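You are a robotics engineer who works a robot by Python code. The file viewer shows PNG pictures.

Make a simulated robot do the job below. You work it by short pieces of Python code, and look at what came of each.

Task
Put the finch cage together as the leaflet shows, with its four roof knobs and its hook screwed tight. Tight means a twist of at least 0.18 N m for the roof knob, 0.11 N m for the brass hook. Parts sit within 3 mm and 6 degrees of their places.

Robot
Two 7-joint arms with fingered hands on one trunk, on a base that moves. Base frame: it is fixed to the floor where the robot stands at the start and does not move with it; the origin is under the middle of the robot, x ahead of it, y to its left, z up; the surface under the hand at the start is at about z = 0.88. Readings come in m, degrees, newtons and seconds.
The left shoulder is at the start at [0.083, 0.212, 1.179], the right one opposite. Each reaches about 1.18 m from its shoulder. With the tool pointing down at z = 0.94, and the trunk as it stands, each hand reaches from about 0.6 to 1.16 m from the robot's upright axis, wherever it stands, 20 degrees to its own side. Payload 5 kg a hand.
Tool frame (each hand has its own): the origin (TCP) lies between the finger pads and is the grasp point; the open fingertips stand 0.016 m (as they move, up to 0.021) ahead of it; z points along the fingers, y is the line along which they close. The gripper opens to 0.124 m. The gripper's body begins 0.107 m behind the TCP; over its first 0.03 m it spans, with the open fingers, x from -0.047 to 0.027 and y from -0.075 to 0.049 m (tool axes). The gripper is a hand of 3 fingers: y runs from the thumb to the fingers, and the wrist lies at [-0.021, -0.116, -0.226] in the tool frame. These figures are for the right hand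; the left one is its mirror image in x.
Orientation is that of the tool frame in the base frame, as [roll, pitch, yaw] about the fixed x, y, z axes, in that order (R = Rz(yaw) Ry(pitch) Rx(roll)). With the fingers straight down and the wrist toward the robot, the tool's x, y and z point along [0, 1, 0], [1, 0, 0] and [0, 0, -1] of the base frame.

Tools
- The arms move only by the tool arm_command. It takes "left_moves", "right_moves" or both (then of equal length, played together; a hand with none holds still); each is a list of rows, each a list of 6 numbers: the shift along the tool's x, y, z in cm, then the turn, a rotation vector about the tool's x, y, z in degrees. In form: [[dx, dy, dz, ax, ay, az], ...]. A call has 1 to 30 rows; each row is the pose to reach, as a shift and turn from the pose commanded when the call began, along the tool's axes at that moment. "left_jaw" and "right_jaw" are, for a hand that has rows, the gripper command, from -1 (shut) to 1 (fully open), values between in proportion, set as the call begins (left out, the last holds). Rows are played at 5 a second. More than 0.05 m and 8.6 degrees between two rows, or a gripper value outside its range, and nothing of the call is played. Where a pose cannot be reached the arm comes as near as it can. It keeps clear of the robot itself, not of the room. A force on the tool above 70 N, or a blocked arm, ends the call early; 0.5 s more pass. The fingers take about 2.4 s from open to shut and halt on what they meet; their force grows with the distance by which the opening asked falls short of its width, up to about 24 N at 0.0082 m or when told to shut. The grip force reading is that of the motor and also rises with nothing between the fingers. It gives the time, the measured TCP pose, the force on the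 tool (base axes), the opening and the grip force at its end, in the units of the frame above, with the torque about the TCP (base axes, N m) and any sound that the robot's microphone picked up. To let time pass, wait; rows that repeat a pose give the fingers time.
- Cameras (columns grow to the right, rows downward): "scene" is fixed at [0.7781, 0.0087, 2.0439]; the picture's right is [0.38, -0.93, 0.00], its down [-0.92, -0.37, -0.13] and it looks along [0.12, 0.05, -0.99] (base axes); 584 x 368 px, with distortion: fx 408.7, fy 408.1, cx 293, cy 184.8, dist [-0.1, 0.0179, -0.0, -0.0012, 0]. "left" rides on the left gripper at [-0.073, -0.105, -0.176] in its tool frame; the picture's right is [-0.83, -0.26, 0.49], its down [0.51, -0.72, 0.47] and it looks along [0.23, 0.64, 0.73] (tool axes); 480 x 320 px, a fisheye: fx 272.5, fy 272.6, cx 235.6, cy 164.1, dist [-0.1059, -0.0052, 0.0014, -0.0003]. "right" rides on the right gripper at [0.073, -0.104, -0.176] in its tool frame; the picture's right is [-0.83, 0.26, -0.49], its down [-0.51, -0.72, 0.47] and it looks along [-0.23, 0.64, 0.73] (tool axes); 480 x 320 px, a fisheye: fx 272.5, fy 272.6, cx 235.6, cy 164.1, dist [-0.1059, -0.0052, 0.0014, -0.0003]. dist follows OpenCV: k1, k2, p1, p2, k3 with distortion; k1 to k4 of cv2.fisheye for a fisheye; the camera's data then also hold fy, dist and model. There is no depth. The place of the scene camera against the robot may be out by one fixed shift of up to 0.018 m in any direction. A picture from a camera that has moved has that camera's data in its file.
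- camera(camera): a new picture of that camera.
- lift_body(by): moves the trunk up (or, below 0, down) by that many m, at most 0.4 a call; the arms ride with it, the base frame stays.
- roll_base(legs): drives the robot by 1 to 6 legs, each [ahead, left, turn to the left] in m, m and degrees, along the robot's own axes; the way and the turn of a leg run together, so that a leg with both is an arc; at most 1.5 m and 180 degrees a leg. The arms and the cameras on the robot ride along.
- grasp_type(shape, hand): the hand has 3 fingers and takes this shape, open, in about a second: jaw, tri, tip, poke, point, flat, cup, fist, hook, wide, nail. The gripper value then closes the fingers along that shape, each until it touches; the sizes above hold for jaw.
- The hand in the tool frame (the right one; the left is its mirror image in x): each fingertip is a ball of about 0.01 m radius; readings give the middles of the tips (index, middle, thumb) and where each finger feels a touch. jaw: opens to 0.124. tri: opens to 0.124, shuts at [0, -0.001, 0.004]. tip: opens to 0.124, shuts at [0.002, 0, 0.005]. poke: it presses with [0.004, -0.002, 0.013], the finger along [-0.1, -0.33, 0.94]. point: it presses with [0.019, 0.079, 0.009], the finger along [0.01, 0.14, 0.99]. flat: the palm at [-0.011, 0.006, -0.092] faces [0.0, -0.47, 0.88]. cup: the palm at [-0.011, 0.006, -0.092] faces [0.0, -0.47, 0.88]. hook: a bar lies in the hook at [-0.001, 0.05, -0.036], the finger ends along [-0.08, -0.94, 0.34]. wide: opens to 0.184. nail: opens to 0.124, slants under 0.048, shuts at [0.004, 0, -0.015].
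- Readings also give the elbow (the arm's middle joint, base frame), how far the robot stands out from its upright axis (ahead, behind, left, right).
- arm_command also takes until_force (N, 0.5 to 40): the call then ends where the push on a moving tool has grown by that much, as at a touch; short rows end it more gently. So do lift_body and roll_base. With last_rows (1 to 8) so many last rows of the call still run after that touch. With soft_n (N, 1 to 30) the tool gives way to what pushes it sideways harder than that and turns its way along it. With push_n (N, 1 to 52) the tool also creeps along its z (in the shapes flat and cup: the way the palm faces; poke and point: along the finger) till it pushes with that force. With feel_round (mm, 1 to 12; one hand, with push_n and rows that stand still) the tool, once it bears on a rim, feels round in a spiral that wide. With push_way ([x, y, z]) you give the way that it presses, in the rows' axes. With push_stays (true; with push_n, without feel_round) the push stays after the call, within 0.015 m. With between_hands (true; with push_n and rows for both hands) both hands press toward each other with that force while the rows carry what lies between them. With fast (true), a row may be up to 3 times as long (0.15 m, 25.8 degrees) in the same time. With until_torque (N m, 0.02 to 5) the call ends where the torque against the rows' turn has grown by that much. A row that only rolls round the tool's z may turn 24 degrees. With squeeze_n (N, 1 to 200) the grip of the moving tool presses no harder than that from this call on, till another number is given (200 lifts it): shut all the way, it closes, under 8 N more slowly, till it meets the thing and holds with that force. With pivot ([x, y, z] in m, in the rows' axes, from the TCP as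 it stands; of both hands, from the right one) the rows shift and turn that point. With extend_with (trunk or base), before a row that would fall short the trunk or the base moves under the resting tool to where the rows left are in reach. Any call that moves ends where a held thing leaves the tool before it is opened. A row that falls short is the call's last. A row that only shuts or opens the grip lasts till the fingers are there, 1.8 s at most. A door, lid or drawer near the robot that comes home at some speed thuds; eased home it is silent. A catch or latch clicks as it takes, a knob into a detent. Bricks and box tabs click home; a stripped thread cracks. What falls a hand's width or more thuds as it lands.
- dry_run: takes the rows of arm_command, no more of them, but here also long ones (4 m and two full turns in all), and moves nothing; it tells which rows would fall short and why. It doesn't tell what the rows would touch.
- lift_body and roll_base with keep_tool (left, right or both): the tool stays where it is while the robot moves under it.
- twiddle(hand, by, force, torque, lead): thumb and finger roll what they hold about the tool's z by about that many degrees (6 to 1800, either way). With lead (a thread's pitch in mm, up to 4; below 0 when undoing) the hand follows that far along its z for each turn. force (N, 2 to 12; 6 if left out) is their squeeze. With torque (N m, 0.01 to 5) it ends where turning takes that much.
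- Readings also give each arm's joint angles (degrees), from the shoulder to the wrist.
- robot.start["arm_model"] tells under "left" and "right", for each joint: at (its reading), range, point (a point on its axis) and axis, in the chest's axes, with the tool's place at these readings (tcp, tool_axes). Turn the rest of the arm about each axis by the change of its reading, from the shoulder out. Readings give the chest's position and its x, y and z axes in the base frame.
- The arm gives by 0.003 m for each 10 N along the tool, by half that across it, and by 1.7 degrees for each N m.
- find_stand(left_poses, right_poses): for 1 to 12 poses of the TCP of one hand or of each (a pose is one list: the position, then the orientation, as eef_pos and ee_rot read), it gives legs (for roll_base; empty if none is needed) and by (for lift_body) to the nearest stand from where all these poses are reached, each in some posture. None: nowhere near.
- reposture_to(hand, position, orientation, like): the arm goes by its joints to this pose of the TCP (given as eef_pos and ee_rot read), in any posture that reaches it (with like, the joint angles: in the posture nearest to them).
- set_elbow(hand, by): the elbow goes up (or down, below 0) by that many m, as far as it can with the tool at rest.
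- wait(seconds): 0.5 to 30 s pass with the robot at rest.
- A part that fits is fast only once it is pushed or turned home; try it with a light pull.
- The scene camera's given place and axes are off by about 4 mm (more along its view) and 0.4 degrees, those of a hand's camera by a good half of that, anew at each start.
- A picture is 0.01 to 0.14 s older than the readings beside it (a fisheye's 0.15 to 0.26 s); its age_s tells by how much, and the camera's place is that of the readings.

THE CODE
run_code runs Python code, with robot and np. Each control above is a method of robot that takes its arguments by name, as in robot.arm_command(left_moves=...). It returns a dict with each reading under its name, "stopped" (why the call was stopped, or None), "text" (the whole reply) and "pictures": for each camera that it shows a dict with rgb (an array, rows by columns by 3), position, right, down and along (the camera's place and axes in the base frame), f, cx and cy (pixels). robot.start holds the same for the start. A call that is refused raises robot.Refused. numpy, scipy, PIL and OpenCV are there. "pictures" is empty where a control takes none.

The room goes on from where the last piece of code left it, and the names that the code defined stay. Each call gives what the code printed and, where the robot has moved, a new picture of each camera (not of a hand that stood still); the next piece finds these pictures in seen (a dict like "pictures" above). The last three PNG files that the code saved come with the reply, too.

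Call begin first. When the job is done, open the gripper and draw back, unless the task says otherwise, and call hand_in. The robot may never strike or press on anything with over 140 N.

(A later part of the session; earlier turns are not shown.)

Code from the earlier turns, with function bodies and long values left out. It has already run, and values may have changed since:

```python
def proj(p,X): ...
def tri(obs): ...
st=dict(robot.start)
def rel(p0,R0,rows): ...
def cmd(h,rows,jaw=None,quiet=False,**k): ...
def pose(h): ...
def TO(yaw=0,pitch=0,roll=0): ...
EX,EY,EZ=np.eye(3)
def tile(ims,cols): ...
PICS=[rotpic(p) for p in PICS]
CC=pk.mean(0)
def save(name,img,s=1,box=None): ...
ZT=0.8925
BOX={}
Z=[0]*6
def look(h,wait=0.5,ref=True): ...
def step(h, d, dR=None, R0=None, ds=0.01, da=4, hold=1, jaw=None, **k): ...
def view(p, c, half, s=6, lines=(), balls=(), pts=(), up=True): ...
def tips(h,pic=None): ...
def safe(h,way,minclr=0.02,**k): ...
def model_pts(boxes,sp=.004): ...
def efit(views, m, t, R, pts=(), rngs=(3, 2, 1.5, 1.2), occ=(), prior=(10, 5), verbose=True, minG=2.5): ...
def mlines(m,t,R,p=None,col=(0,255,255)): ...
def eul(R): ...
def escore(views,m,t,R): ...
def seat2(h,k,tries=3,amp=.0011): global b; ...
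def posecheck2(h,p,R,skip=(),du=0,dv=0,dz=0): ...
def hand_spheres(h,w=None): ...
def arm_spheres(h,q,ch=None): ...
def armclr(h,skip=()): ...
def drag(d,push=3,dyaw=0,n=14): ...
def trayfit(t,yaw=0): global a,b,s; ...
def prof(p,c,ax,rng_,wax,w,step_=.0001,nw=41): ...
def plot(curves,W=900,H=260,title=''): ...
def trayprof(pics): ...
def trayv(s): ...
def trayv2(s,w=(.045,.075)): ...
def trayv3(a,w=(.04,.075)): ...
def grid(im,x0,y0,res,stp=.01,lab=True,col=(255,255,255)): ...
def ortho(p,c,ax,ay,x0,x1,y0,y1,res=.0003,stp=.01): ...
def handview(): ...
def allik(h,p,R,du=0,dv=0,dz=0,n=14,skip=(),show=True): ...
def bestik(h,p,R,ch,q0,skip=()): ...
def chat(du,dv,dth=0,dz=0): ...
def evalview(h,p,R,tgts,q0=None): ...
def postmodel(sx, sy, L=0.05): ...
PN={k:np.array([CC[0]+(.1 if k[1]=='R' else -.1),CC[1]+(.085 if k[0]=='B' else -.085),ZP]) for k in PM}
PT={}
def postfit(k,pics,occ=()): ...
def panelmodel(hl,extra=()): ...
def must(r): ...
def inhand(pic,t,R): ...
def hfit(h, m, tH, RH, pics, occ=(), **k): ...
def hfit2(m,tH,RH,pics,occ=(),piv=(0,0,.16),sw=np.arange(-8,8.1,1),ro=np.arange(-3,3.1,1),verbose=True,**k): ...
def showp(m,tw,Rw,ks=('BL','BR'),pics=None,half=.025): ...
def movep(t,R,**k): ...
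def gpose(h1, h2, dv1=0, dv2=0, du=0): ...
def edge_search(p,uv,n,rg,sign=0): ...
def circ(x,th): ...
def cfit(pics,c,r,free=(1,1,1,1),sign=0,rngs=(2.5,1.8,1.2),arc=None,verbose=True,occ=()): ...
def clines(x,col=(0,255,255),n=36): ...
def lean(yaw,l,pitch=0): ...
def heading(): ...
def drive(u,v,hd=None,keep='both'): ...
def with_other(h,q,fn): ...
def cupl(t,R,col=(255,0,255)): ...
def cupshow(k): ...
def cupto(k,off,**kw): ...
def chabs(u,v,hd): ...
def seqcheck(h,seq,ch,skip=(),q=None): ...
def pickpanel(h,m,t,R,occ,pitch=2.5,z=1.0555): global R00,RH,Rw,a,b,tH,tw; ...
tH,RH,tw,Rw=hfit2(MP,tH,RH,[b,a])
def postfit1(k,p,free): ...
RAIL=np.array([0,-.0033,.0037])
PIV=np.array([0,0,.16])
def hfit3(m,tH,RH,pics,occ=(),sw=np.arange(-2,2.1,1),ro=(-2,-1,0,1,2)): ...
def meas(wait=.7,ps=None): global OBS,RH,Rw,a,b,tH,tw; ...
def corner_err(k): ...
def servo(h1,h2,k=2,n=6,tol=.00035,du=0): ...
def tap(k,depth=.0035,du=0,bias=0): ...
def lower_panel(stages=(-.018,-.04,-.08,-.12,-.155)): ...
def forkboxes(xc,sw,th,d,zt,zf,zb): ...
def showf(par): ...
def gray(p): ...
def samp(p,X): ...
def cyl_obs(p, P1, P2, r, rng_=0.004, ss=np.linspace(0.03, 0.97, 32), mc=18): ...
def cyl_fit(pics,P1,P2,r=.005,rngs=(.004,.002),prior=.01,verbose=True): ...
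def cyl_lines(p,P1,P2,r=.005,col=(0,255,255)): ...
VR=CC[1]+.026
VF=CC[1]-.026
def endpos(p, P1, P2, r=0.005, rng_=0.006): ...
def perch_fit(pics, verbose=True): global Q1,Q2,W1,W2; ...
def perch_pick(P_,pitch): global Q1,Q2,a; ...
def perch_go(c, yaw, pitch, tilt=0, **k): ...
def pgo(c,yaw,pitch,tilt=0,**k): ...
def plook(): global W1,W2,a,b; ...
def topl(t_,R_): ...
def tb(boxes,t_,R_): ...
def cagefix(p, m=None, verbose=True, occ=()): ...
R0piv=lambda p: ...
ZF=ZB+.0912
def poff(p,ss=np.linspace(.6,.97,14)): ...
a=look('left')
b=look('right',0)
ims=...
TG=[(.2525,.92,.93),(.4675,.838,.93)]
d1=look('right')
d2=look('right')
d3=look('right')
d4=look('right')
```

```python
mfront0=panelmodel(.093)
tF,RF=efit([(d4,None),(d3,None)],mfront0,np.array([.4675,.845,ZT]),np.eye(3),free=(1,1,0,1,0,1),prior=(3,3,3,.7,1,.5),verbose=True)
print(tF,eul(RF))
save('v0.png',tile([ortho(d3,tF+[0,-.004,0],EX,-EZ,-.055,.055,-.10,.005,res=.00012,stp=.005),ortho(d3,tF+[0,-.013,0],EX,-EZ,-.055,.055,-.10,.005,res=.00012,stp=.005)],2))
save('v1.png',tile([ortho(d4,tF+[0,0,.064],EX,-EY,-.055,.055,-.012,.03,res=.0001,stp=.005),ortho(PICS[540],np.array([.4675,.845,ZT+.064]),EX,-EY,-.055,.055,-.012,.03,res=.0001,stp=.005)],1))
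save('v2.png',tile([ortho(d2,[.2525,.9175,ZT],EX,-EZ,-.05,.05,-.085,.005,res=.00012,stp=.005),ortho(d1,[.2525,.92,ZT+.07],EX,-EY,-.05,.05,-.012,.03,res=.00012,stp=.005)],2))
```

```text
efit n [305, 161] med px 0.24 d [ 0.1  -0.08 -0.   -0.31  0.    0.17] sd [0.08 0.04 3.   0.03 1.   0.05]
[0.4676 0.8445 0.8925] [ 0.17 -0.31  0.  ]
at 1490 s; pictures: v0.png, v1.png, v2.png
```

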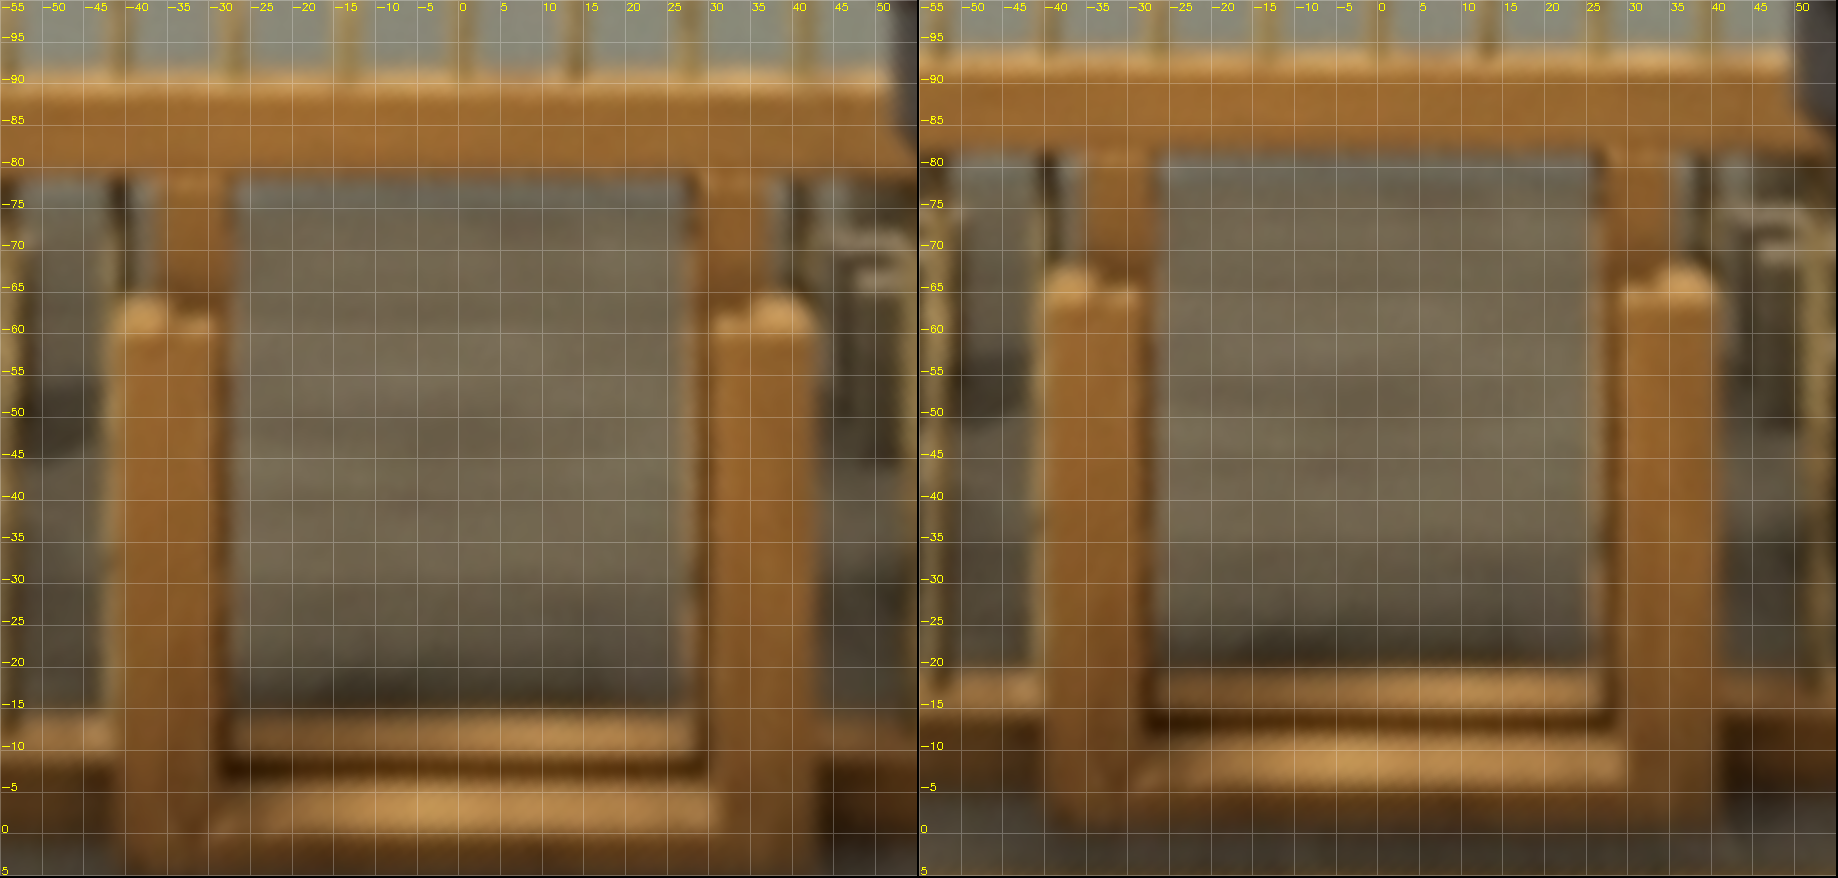

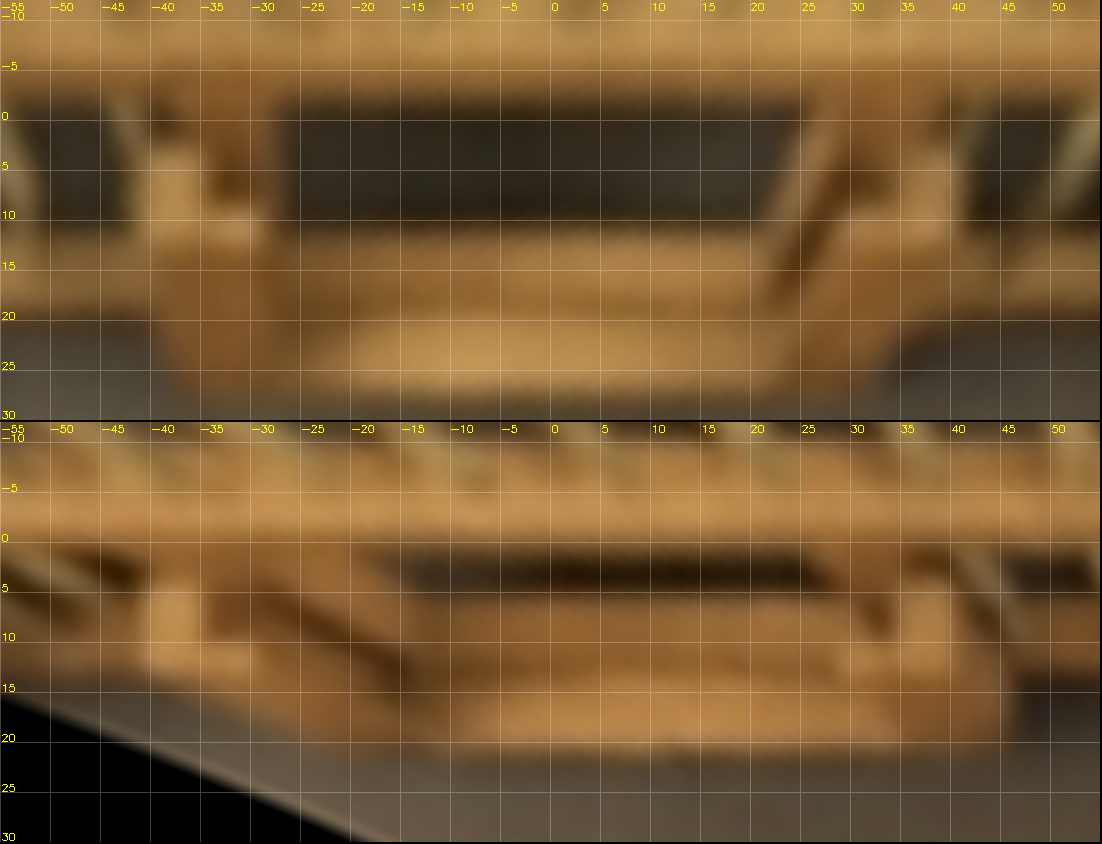

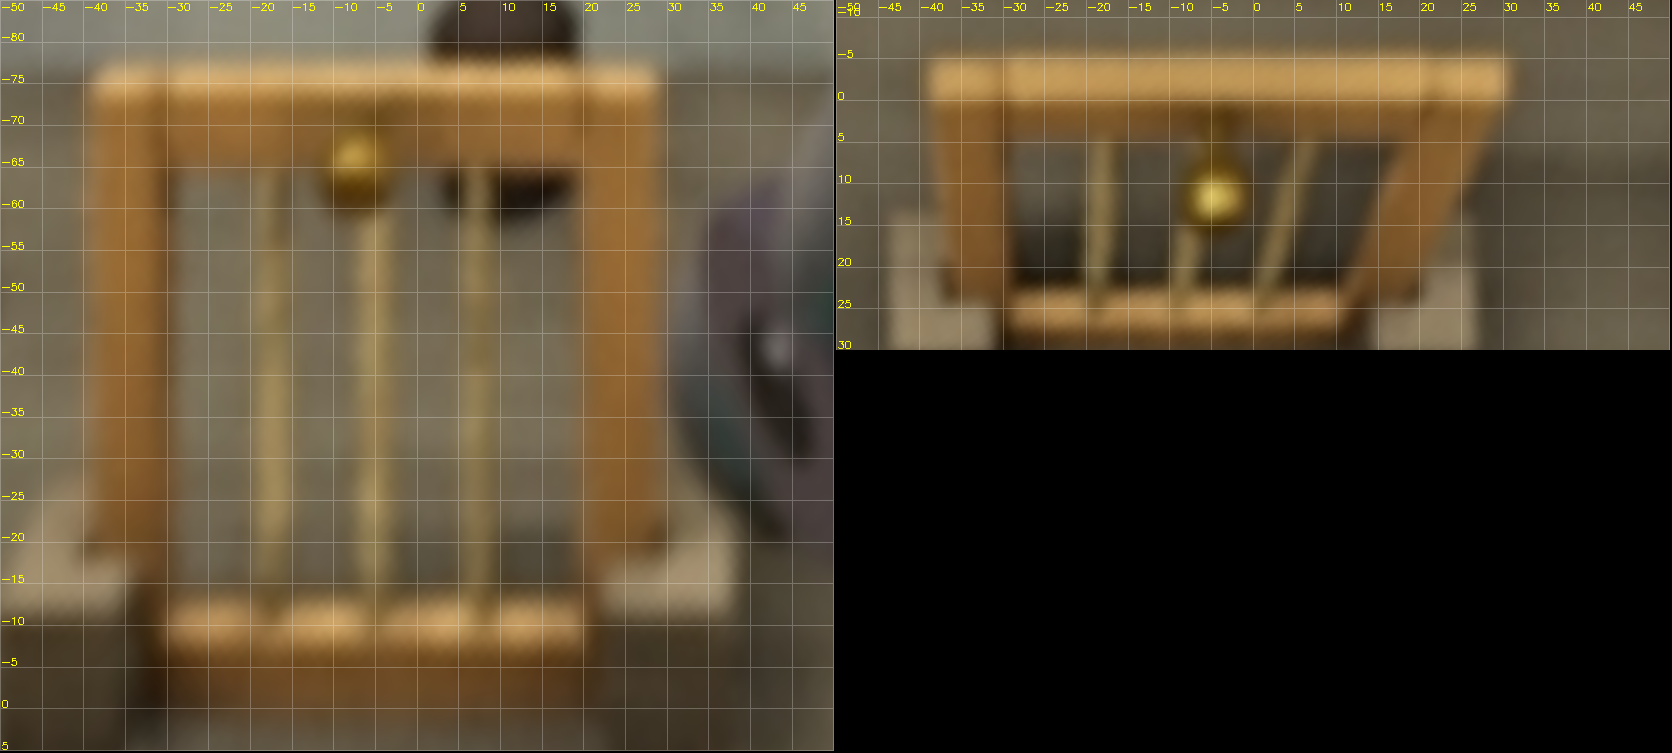

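```python
def doormodel(hw=.034,H=.074,t=.0025,s=.009,r=.009,rb=.009):
    return model_pts([([-hw,-t,0],[-hw+s,t,H]),([hw-s,-t,0],[hw,t,H]),([-hw+s,-t,H-r],[hw-s,t,H]),([-hw+s,-t,0],[hw-s,t,rb])],sp=.003)
dps=[d1,d2,PICS[570],PICS[574],PICS[590],PICS[596]]
DOCC=[([.2045,.91,ZT],[.2195,.93,ZT+.018]),([.276,.91,ZT],[.291,.93,ZT+.018])]
for H in(.072,.073,.074,.075):
    md=doormodel(H=H); tD,RDo=efit([(p,None) for p in dps],md,np.array([.2478,.9205,ZT]),np.eye(3),free=(1,1,0,1,0,1),prior=(3,3,3,1,1,1),occ=DOCC,verbose=False); print(H,tD,eul(RDo),escore([(p,None) for p in dps],md,tD,RDo))
md=doormodel(H=.074); tD,RDo=efit([(p,None) for p in dps],md,np.array([.2478,.9205,ZT]),np.eye(3),free=(1,1,0,1,0,1),prior=(3,3,3,1,1,1),occ=DOCC,verbose=False)
k1=np.array([.2525-.0048,.92-.0113,ZT+.07]); k2=np.array([.2525-.0075,.9175,ZT+.0642])
KN,res=tri([(d1,proj(d1,k1)),(d2,proj(d2,k2))]); print(KN,res,RDo.T@(KN-tD))
save('v0.png',tile([view(p,tD+[0,0,.045],(.045,.04),8*np.linalg.norm(p['position']-tD)/.33,mlines(md,tD,RDo,p),[(KN,.005)]) for p in dps],3))
```

```text
0.072 [0.2479 0.9198 0.8925] [ 0.03 -1.21  0.  ] 5431.313869825463
0.073 [0.2477 0.9198 0.8925] [ 0.08 -0.71  0.  ] 5572.987450279656
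0.074 [0.2475 0.9199 0.8925] [ 0.14 -0.22  0.  ] 5627.849935003565
0.075 [0.2474 0.92   0.8925] [ 0.22  0.25 -0.  ] 5632.970269948904
[0.2473 0.9087 0.962 ] [[-0.5, -0.1], [0.4, 0.2]] [-0.0003 -0.0115  0.0695]
at 1490 s; pictures: v0.png
```

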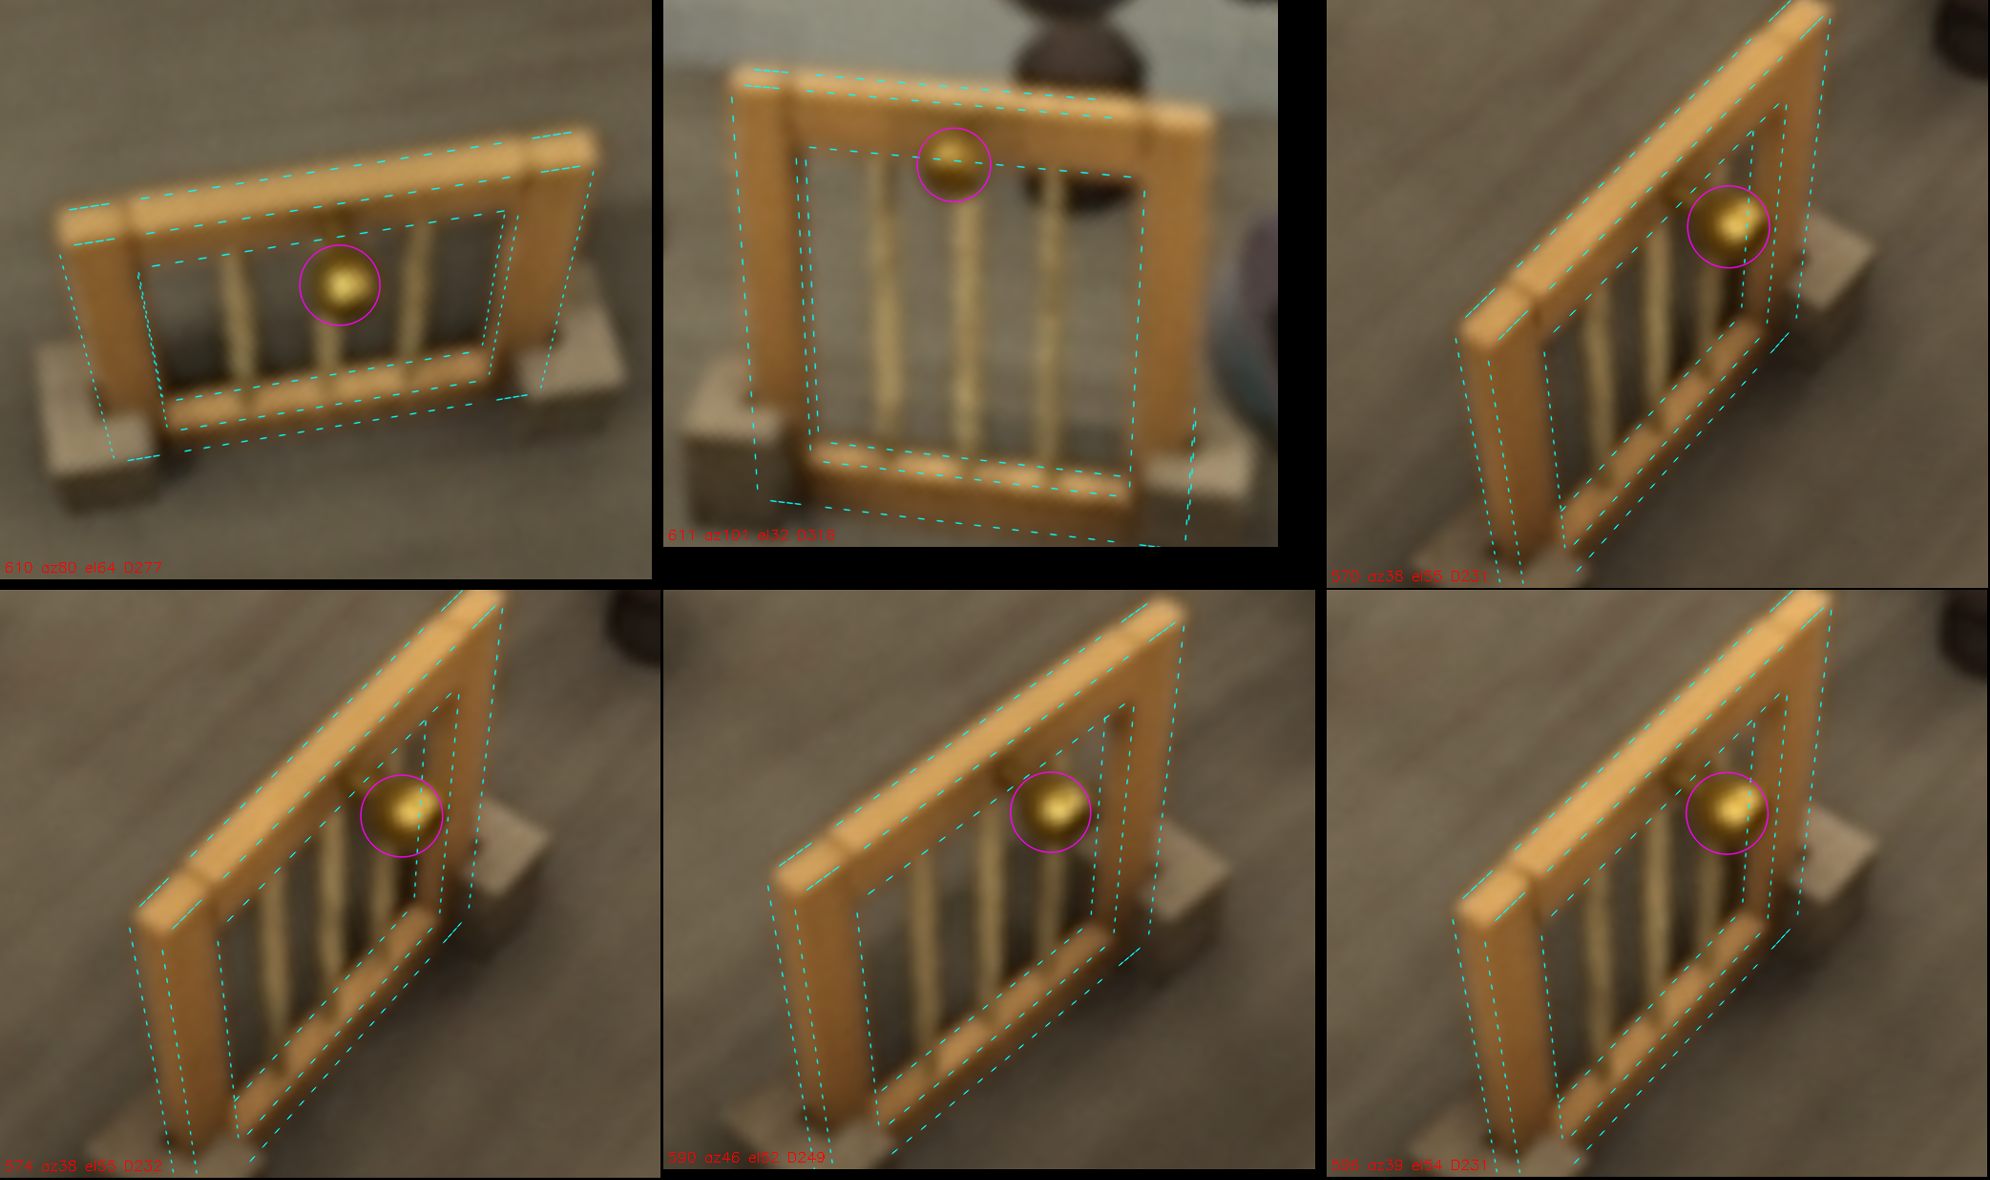

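```python
hl=.093
FBX=[([-hl,-.004,0],[-hl+.01,.004,.165]),([hl-.01,-.004,0],[hl,.004,.165]),([-hl+.01,-.004,.155],[hl-.01,.004,.165]),([-hl+.01,-.004,.08],[hl-.01,.004,.09]),([-hl+.01,-.004,0],[hl-.01,.004,.010]),
 ([-.036,-.004,.010],[-.028,.004,.08]),([.028,-.004,.010],[.036,.004,.08]),([-.0405,-.013,0],[-.035,-.004,.064]),([.035,-.013,0],[.0405,-.004,.064]),([-.035,-.013,.006],[-.029,-.010,.064]),([.029,-.013,.006],[.035,-.010,.064]),([-.035,-.013,0],[.035,-.004,.006])]
mfront=model_pts(FBX,sp=.005)
tF,RF=efit([(d4,None),(d3,None)],mfront,tF,RF,free=(1,1,0,1,0,1),prior=(3,3,3,.7,1,.5),verbose=True); print(tF,eul(RF))
for z in(1.25,1.07): posecheck2('left',(CC[0],CC[1]-.085,z),TO(0,2.5),skip=())
evalview('right',(.29,.72,1.10),TO(85,0),[PN['FR'],PN['FL']]);evalview('right',(.29,.68,1.08),TO(85,5),[PN['FR'],PN['FL']]);evalview('right',(.28,.68,1.08),TO(70,12),[PN['FR'],PN['FL']])
must(safe('right',[((.55,.76,1.16),TO(0,-5)),((.68,.58,1.2),TO(10,3))],quiet=True))
must(safe('left',[((.09,.64,1.16),TO(0,20)),((.30,.76,1.17),TO(0,8)),((.4676,.836,1.13),TO(0,2.5)),((.4676,.836,1.0975),TO(0,2.5))],quiet=True))
cmd('left',[Z]*3,jaw=-.66,quiet=True)
a=look('left'); t,R=efit([(a,None),(d4,None)],mfront,tF,RF,free=(1,1,0,1,0,1),prior=(3,3,3,.7,1,.5),verbose=True); print(t,eul(R),a['p'],st['left_gripper_width'])
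save('v0.png',view(a,t+[0,0,.1],(.12,.11),4,mlines(mfront,t,R,a),tips('left',a)))
```

```text
efit n [434, 270] med px 0.3 d [ 0.22  0.36 -0.    0.26  0.    0.02] sd [0.04 0.04 3.   0.04 1.   0.04]
[0.4678 0.8452 0.8925] [ 0.19 -0.05 -0.  ]
left [0.078 0.617 1.25 ] [-0.  2.  0.] 0 0 [ 92.  56. -69. 120.  59. -87.  61.] e0 clr 0.196@3 [ 129.   56. -114.  120.   68.  -67.   71.] e0 clr 0.196@3
left [0.078 0.617 1.07 ] [-0.  2.  0.] 0 0 [ 78.  58. -76. 120.  43. -75.  67.] e0 clr 0.069@3 [ 115.   55. -120.  120.   47.  -59.   84.] e0 clr 0.069@3
right [0.29 0.72 1.1 ] [85.  0.  0.] [ 97.  29. -92.  75. 115. -60. -48.] e0 clr 0.071@3 px[163.  95.] az-175 el44 d0.293 px[212.  27.] az-177 el26 d0.458
right [0.29 0.68 1.08] [85.  5. -0.] [ 94.  34. -92.  84. 116. -53. -48.] e0 clr 0.063@3 px[199. 106.] az175 el37 d0.285 px[230.  41.] az177 el22 d0.459
right [0.28 0.68 1.08] [70. 12.  0.] [ 95.  39. -95.  92. 109. -37. -30.] e0 clr 0.06@0 px[166. 119.] az165 el36 d0.266 px[175.  43.] az172 el21 d0.440
efit n [411, 450] med px 0.21 d [-0.25  0.16  0.    0.24  0.   -0.17] sd [0.04 0.03 3.   0.02 1.   0.03]
[0.4676 0.8456 0.8925] [ 0.02  0.19 -0.  ] [0.4671 0.8361 1.0989] 0.0216
at 1500 s; pictures: scene, right, left, v0.png
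```

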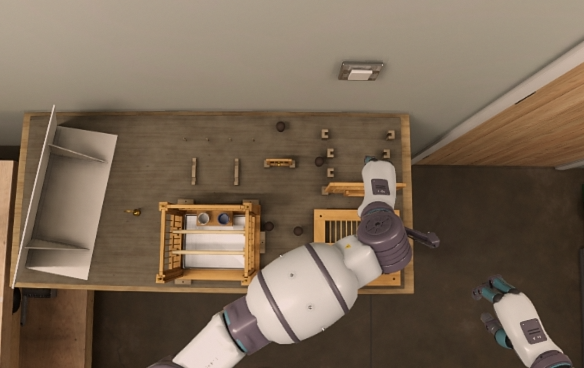

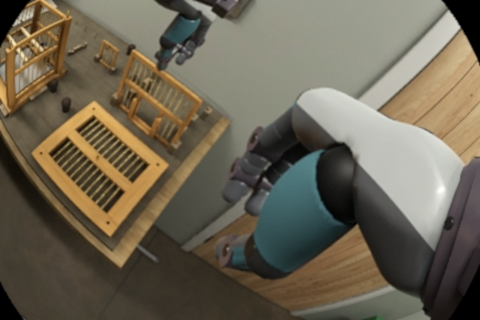

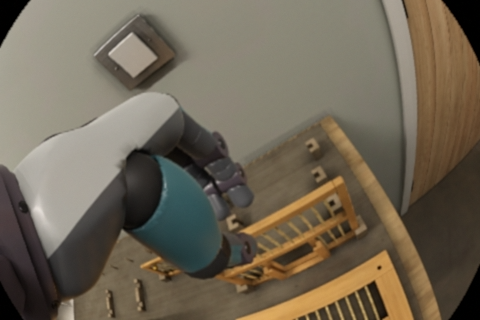

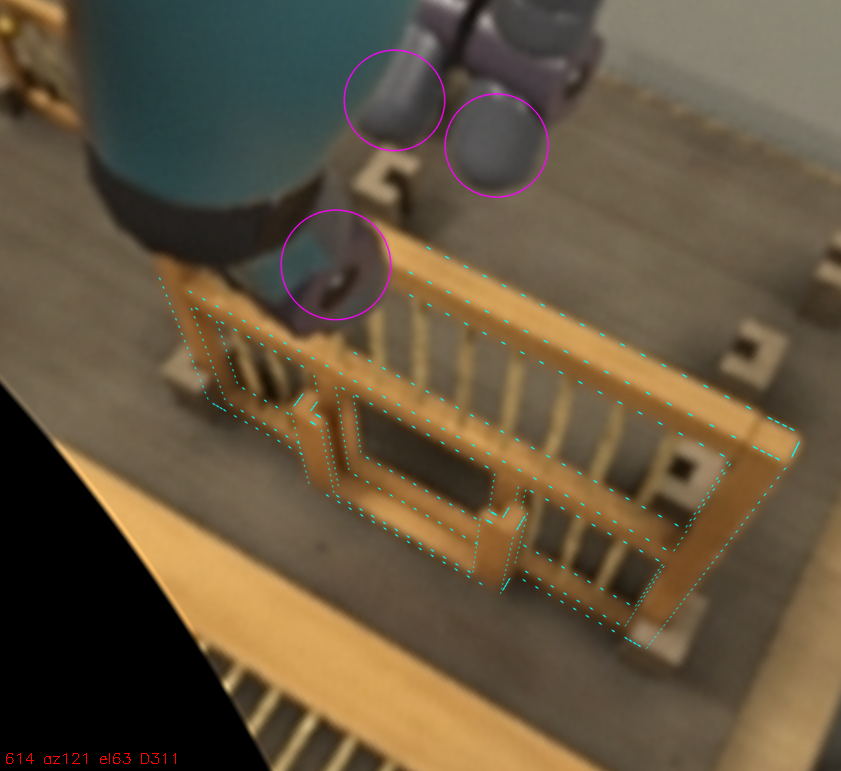

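```python
pickpanel('left',mfront,t,R,[])
BOX.pop('front')
must(step('left',[0,0,.19],ds=.02,hold=1,until_force=5))
```

```text
top [0.4676 0.845  1.0525]
t=1504.7 stop=None l p=[0.4683 0.8479 1.0554] ypr=[-0.32  2.5  -0.1 ] F=[-0.2 -0.6 -0.2] T=[-0.03 -0.03 -0.02] w=0.0217 g=0.1 
t=1507.7 stop=None l p=[0.4692 0.8458 1.0549] ypr=[-0.32  2.5  -0.  ] F=[0.3 0.7 0.1] T=[-0.03 -0.02 -0.03] w=0.0052 g=17.8 left_mean force: [-0.06, 0.01, -0.06] | left_touch: [[-0.0125, 0.0039, 0.0043], [0.0119, 0.0038, 0.0047], [0.0001, -0.0039, 0.003]] | right_mean force: [0.09, 0.04, 0.02]
rail [ 0.0006 -0.0012  0.0029]
t=1509.9 stop=None l p=[0.4689 0.8467 1.0847] ypr=[-0.32  2.5  -0.  ] F=[ 0.4 -0.1 -0.2] T=[0.03 0.01 0.03] w=0.0051 g=18.2 left_mean force: [0.48, 0.46, -0.68] | left_touch: [[-0.0121, 0.0037, 0.0049], [0.0119, 0.0039, 0.0035], [-0.0002, -0.0041, 0.0033]] | right_mean force: [0.11, 0.44, -0.05]
hfit2 score 1823.0 t [0.4694 0.8437 0.923 ] eul [-0.14 -0.56 -0.29] rail in hand [ 0.0003 -0.0014  0.0023] rel [-0.12 -0.22 -0.19]
t=1518.4 stop=None l p=[0.4676 0.8471 1.2767] ypr=[-0.32  2.5  -0.  ] F=[-0.3  0.3 -0.8] T=[ 0.03  0.01 -0.02] w=0.0042 g=18.2 left_touch: [[-0.0134, 0.0025, 0.0038], [0.0116, 0.0029, 0.0037], [-0.0002, -0.0049, 0.0042]]
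at 1518 s; pictures: scene, left, v0.png
```

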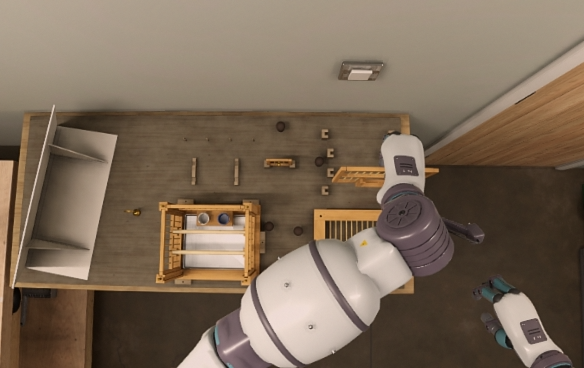

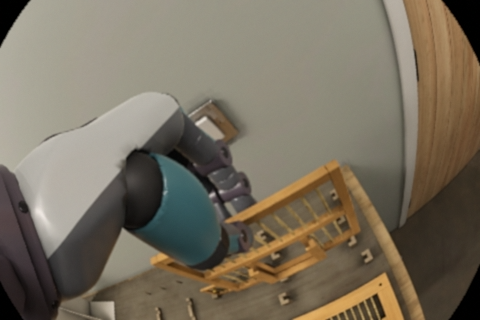

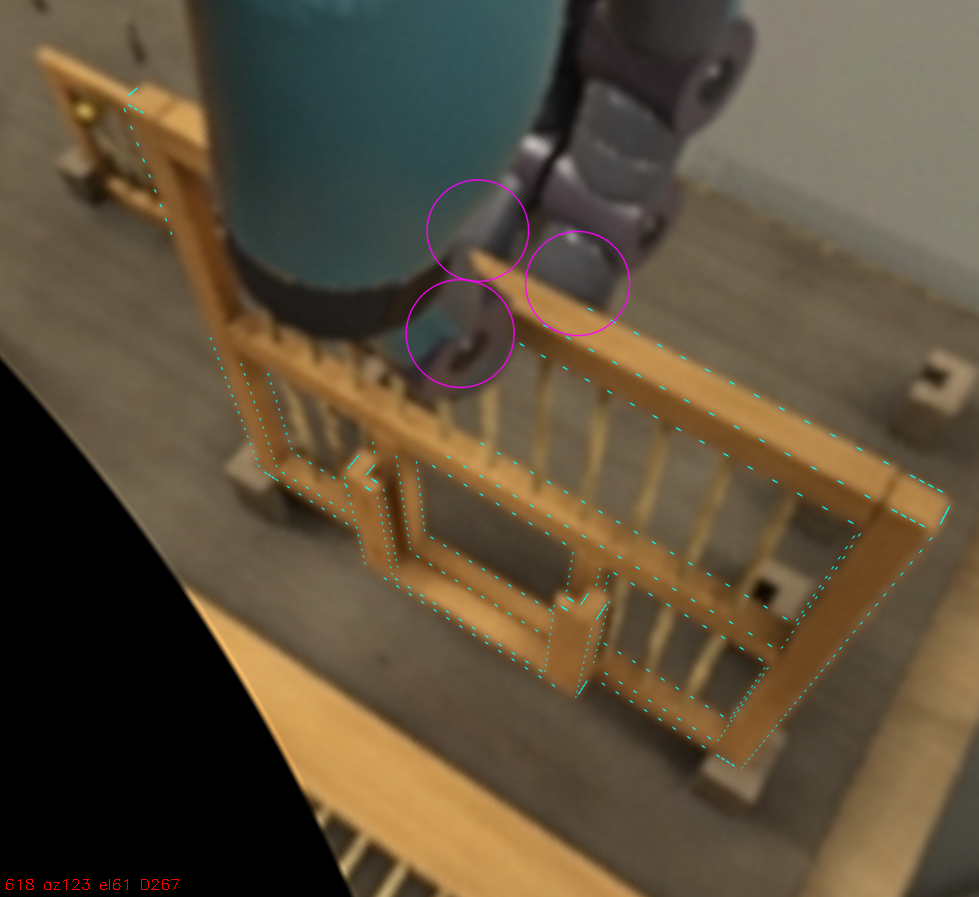

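```python
print(RAIL,PIV); RAIL=np.array([0,-.0014,.0025])
must(safe('left',[((.40,.74,1.285),TO(0,2.5)),((.0783,.645,1.283),TO(0,2.5))],ds=.025,quiet=True))
must(safe('right',[((.45,.66,1.14),TO(40,3)),((.29,.68,1.08),TO(82,5))],ds=.035,da=6,quiet=True))
HAND='left'; MP=mfront; HL=.093; OCC=[]
b=look('right',.5); a=look('left',0)
postfit1('FR',b,(1,1,0,0,0,1)); postfit1('FL',b,(0,1,0,0,0,0))
G1=PT['FR'][0]+[-.007,0,0]; G2=PT['FL'][0]+[.007,0,0]; print(G1,G2)
meas(ps=[a,b])
save('v0.png',tile(showp(MP,tw,Rw,('FR','FL'),half=.04),2))
```

```text
[ 0.     -0.0033  0.0037] [0.   0.   0.16]
FR [-1.23 -1.17] yaw -1.7
FL [ 0.   -0.55] yaw -0.0
[0.17   0.6162 1.0707] [-0.0147  0.6168  1.0707]
pic620 eul [0.37 0.77 0.81] c+ [ 0.81 29.21 45.74] c- [-0.4  27.35 48.37] obs lat 29.48 27.42 x -1.5 rel [ 1.25  1.08 -0.12] hand [ 0.13  2.43 -0.31] lm 4 3
at 1528 s; pictures: scene, right, left, v0.png
```

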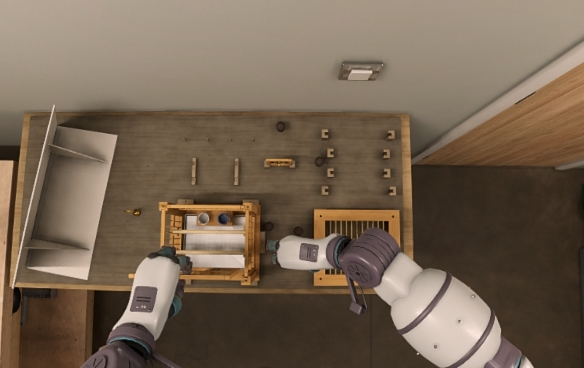

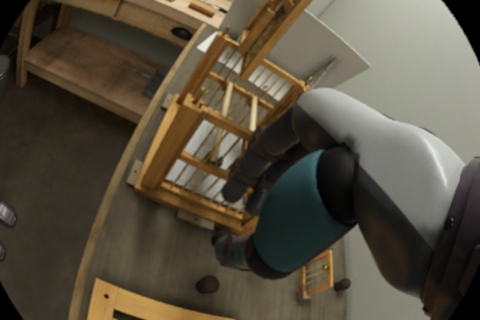

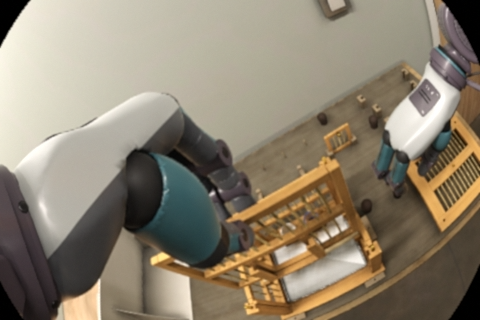

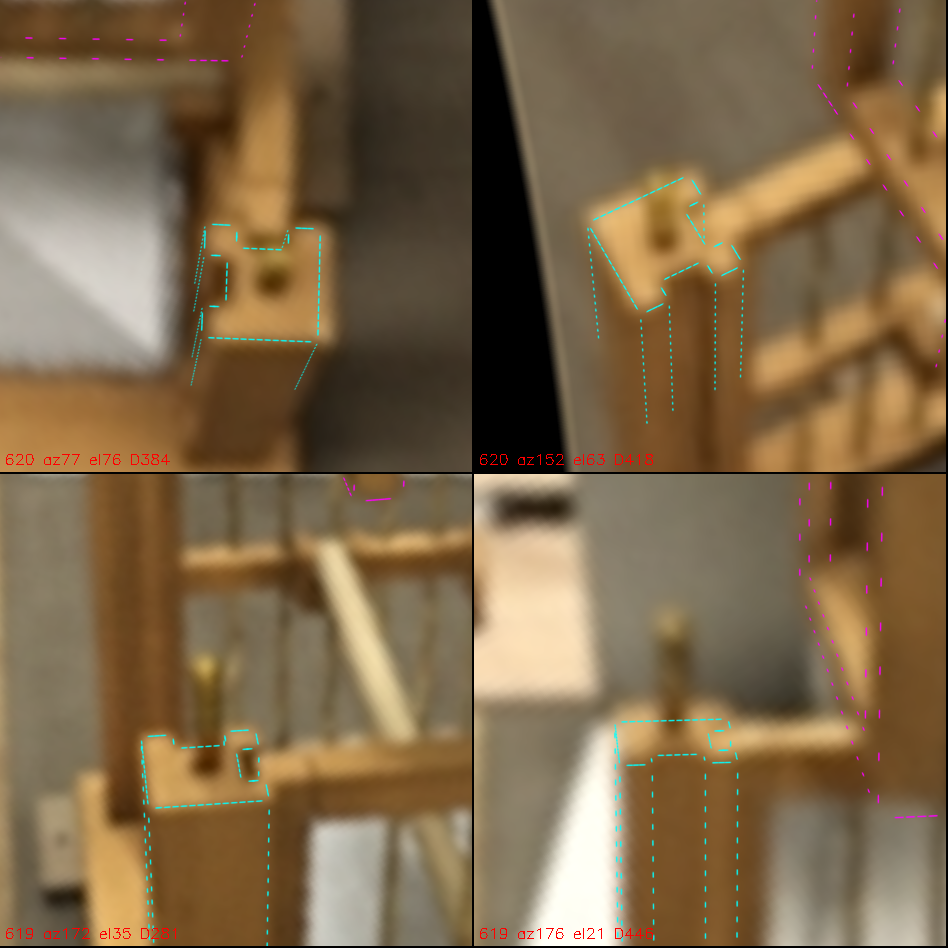

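```python
postfit('FR',[a,b]); postfit('FL',[a,b])
G1=PT['FR'][0]+[-.007,0,0]; G2=PT['FL'][0]+[.007,0,0]; print(G1,G2)
must(movep(*gpose(.033,.036),ds=.006,quiet=True)); meas()
must(movep(*gpose(.012,.017),ds=.004,until_force=1.5,quiet=True)); meas()
save('v0.png',tile(showp(MP,tw,Rw,('FR','FL')),2))
```

```text
FR [-0.19 -1.24] yaw -0.7
FL [-0.65  0.01] yaw -4.8
[0.1711 0.6161 1.0707] [-0.0154  0.6174  1.0707]
pic621 eul [-0.66 -0.08  1.09] c+ [-1.18 -1.2  32.67] c- [-0.67 -0.3  36.21] obs lat -0.97 -0.15 x -1.3 rel [ 1.35  0.9  -0.31] hand [-0.73  1.48  0.14] lm 6 3
pic623 eul [-0.16 -0.13  1.12] c+ [ 1.58  0.35 13.21] c- [ 2.08 -0.39 16.85] obs lat 0.84 -0.40 x -1.3 rel [ 1.28  0.9  -0.29] hand [-0.25  1.51  0.18] lm 6 3
at 1532 s; pictures: scene, left, v0.png
```

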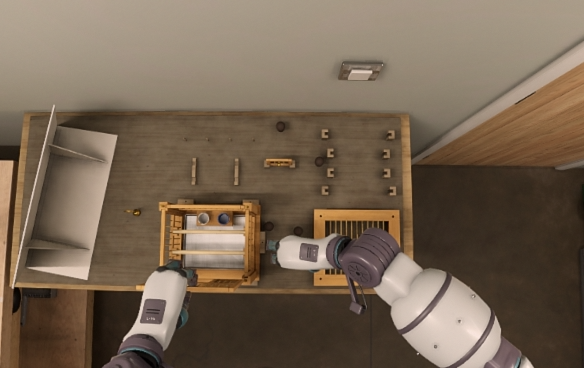

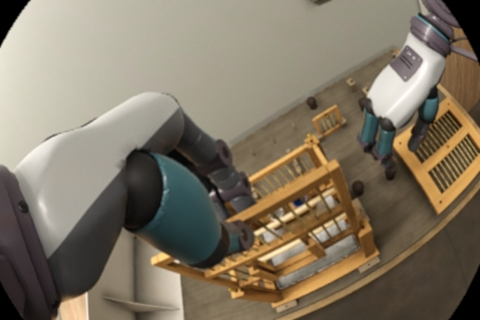

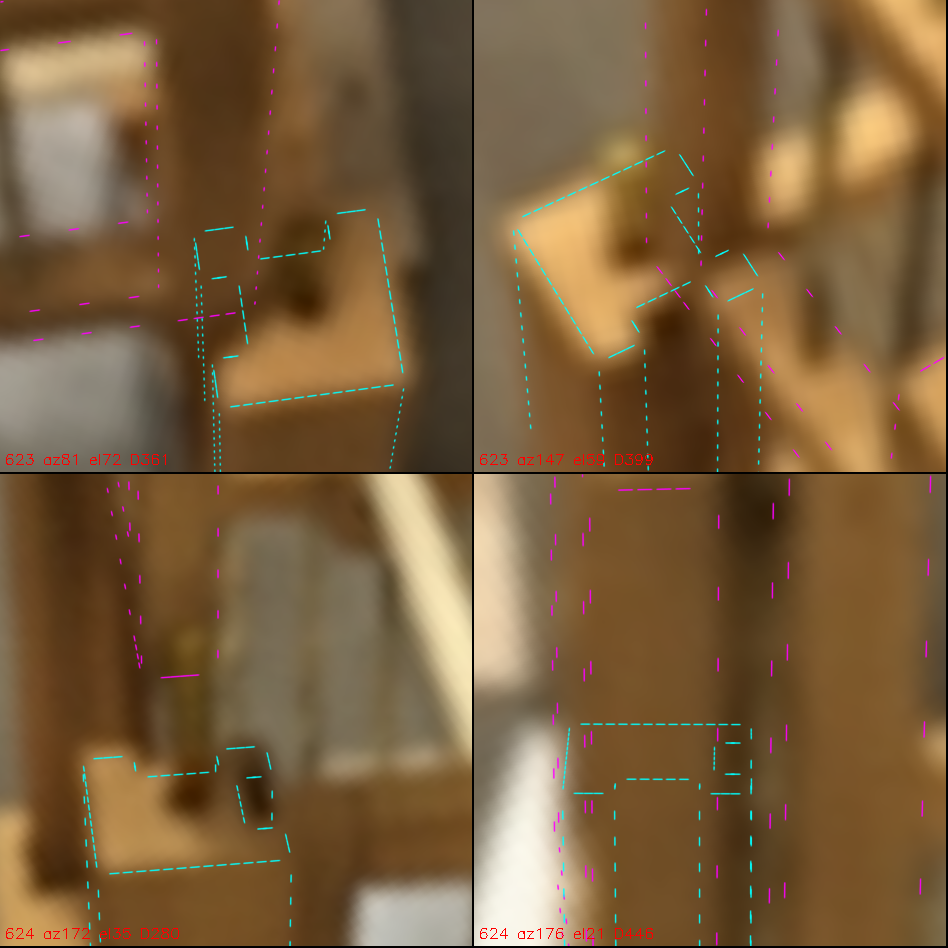

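```python
must(movep(*gpose(.0045,.0095),ds=.003,until_force=1.5,quiet=True)); meas()
print(np.round(corner_err(1),4),np.round(corner_err(2),4))
ok=tap(1); print(ok)
save('v0.png',tile(showp(MP,tw,Rw,('FR','FL')),2))
```

```text
pic625 eul [-0.44 -1.28  0.9 ] c+ [ 1.29 -3.51  5.28] c- [ 1.78 -3.28  8.21] obs lat -3.50 -2.85 x -0.6 rel [-0.39  0.17 -0.61] hand [-0.25  2.02  0.69] lm 6 3
[-0.0035 -0.0035  0.0013  0.0053] [-0.0033 -0.0028  0.0018  0.0082]
pic627 eul [-0.12 -1.    2.58] c+ [-4.64  1.08 -5.71] c- [-3.98  0.37  2.66] obs lat 1.48 0.60 x -0.8 rel [-0.15  1.77  0.19] hand [-0.74  2.05  0.76] lm 6 3
True
at 1536 s; pictures: scene, left, v0.png
```

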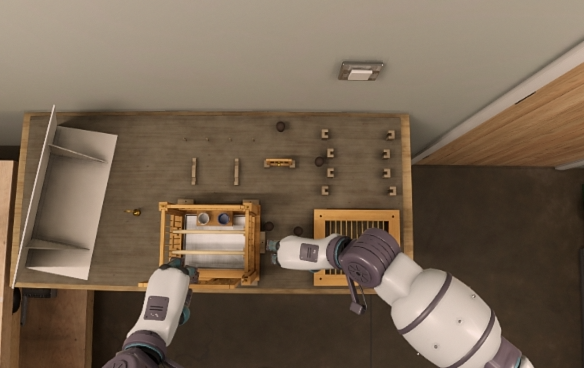

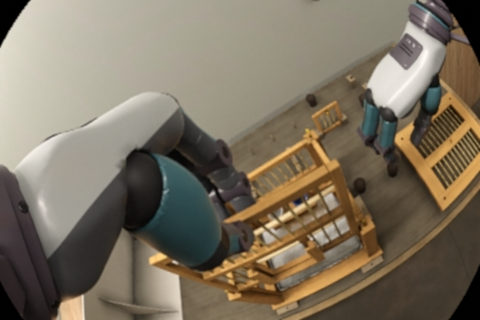

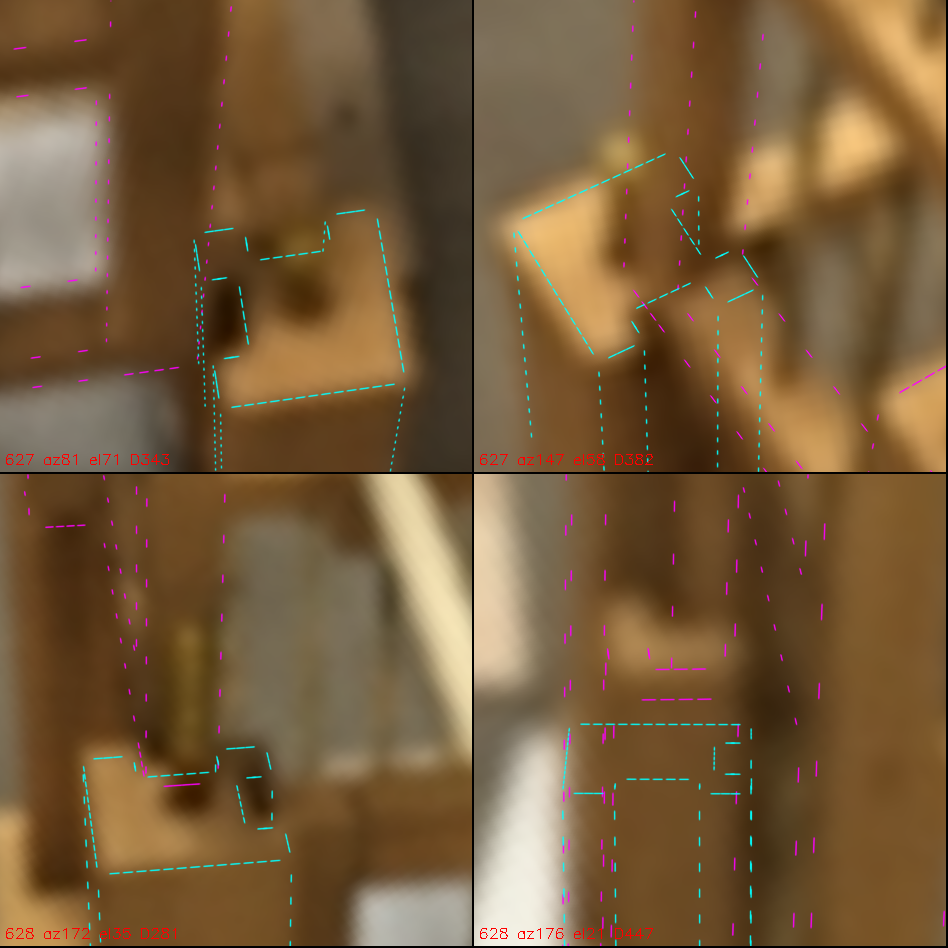

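```python
R0=pose('left')[1]
rows=[(np.array(d),R0) for d in [(0,-.0006,0),(.0005,-.0011,0),(.0015,-.0011,0),(.003,-.0011,0),(.0041,-.0011,0),(.0041,-.0011,0)]]
cmd('left',rel(np.zeros(3),R0,rows),until_force=1.5); meas()
save('v0.png',tile(showp(MP,tw,Rw,('FR','FL')),2))
```

```text
t=1537.1 stop=None l p=[0.0843 0.6197 1.2314] ypr=[-0.75  2.    0.8 ] F=[-0.3  0.2  0.2] T=[-0.01  0.04  0.  ] w=0.0037 g=17.4 left_touch: [[-0.0122, 0.0042, 0.0034], [0.0116, 0.0027, 0.0039], [0.0002, -0.0046, 0.004]]
pic629 eul [ 0.69 -0.09  3.82] c+ [-4.03  3.66 -7.83] c- [-3.14  0.2   4.57] obs lat 3.78 0.40 x -1.5 rel [0.75 2.94 1.07] hand [-0.77  2.02  0.82] lm 6 3
at 1538 s; pictures: scene, left, v0.png
```

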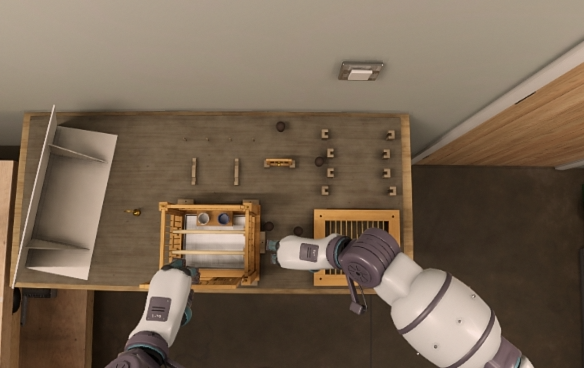

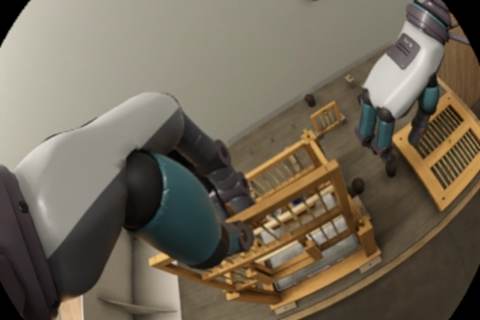

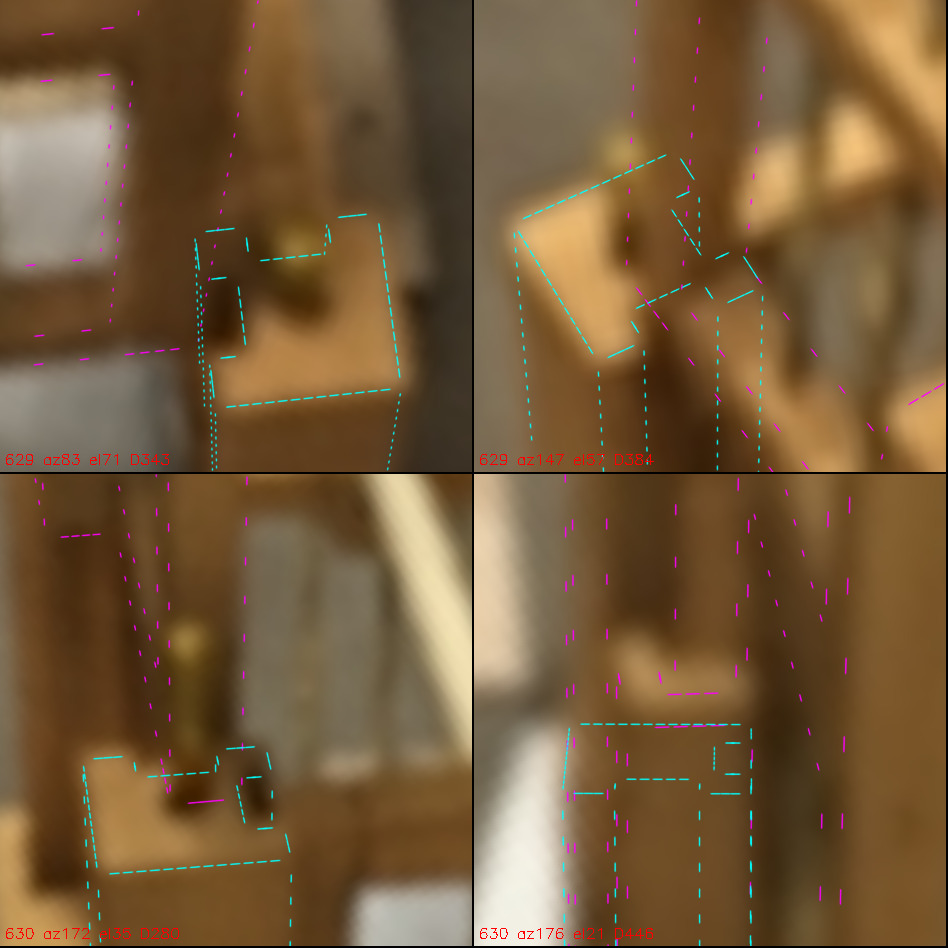

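```python
must(movep(*gpose(-.005,.004,du=-.004),ds=.0015,da=.4,until_force=1.5,quiet=True)); meas(1)
meas(1); print(st['left_fingertips'],st['left_touch'])
```

```text
pic631 eul [-1.03  0.05  2.15] c+ [-3.86 -1.12 -4.38] c- [-3.24  0.97  2.58] obs lat -0.72 0.87 x 0.1 rel [0.81 2.4  0.33] hand [-1.72  2.15 -0.31] lm 6 4
pic633 eul [-1.05  0.07  2.15] c+ [-4.04 -1.2  -4.28] c- [-3.41  0.94  2.69] obs lat -0.78 0.89 x 0.2 rel [0.84 2.4  0.3 ] hand [-1.71  2.14 -0.3 ] lm 6 3
[[-0.0119, 0.0107, 0.0059], [0.0119, 0.0105, 0.0037], [0.0, -0.0125, 0.0031]] [[-0.0117, 0.0044, 0.0037], [0.0115, 0.0039, 0.0039], [0.0004, -0.0051, 0.004]]
at 1541 s; pictures: scene, left
```

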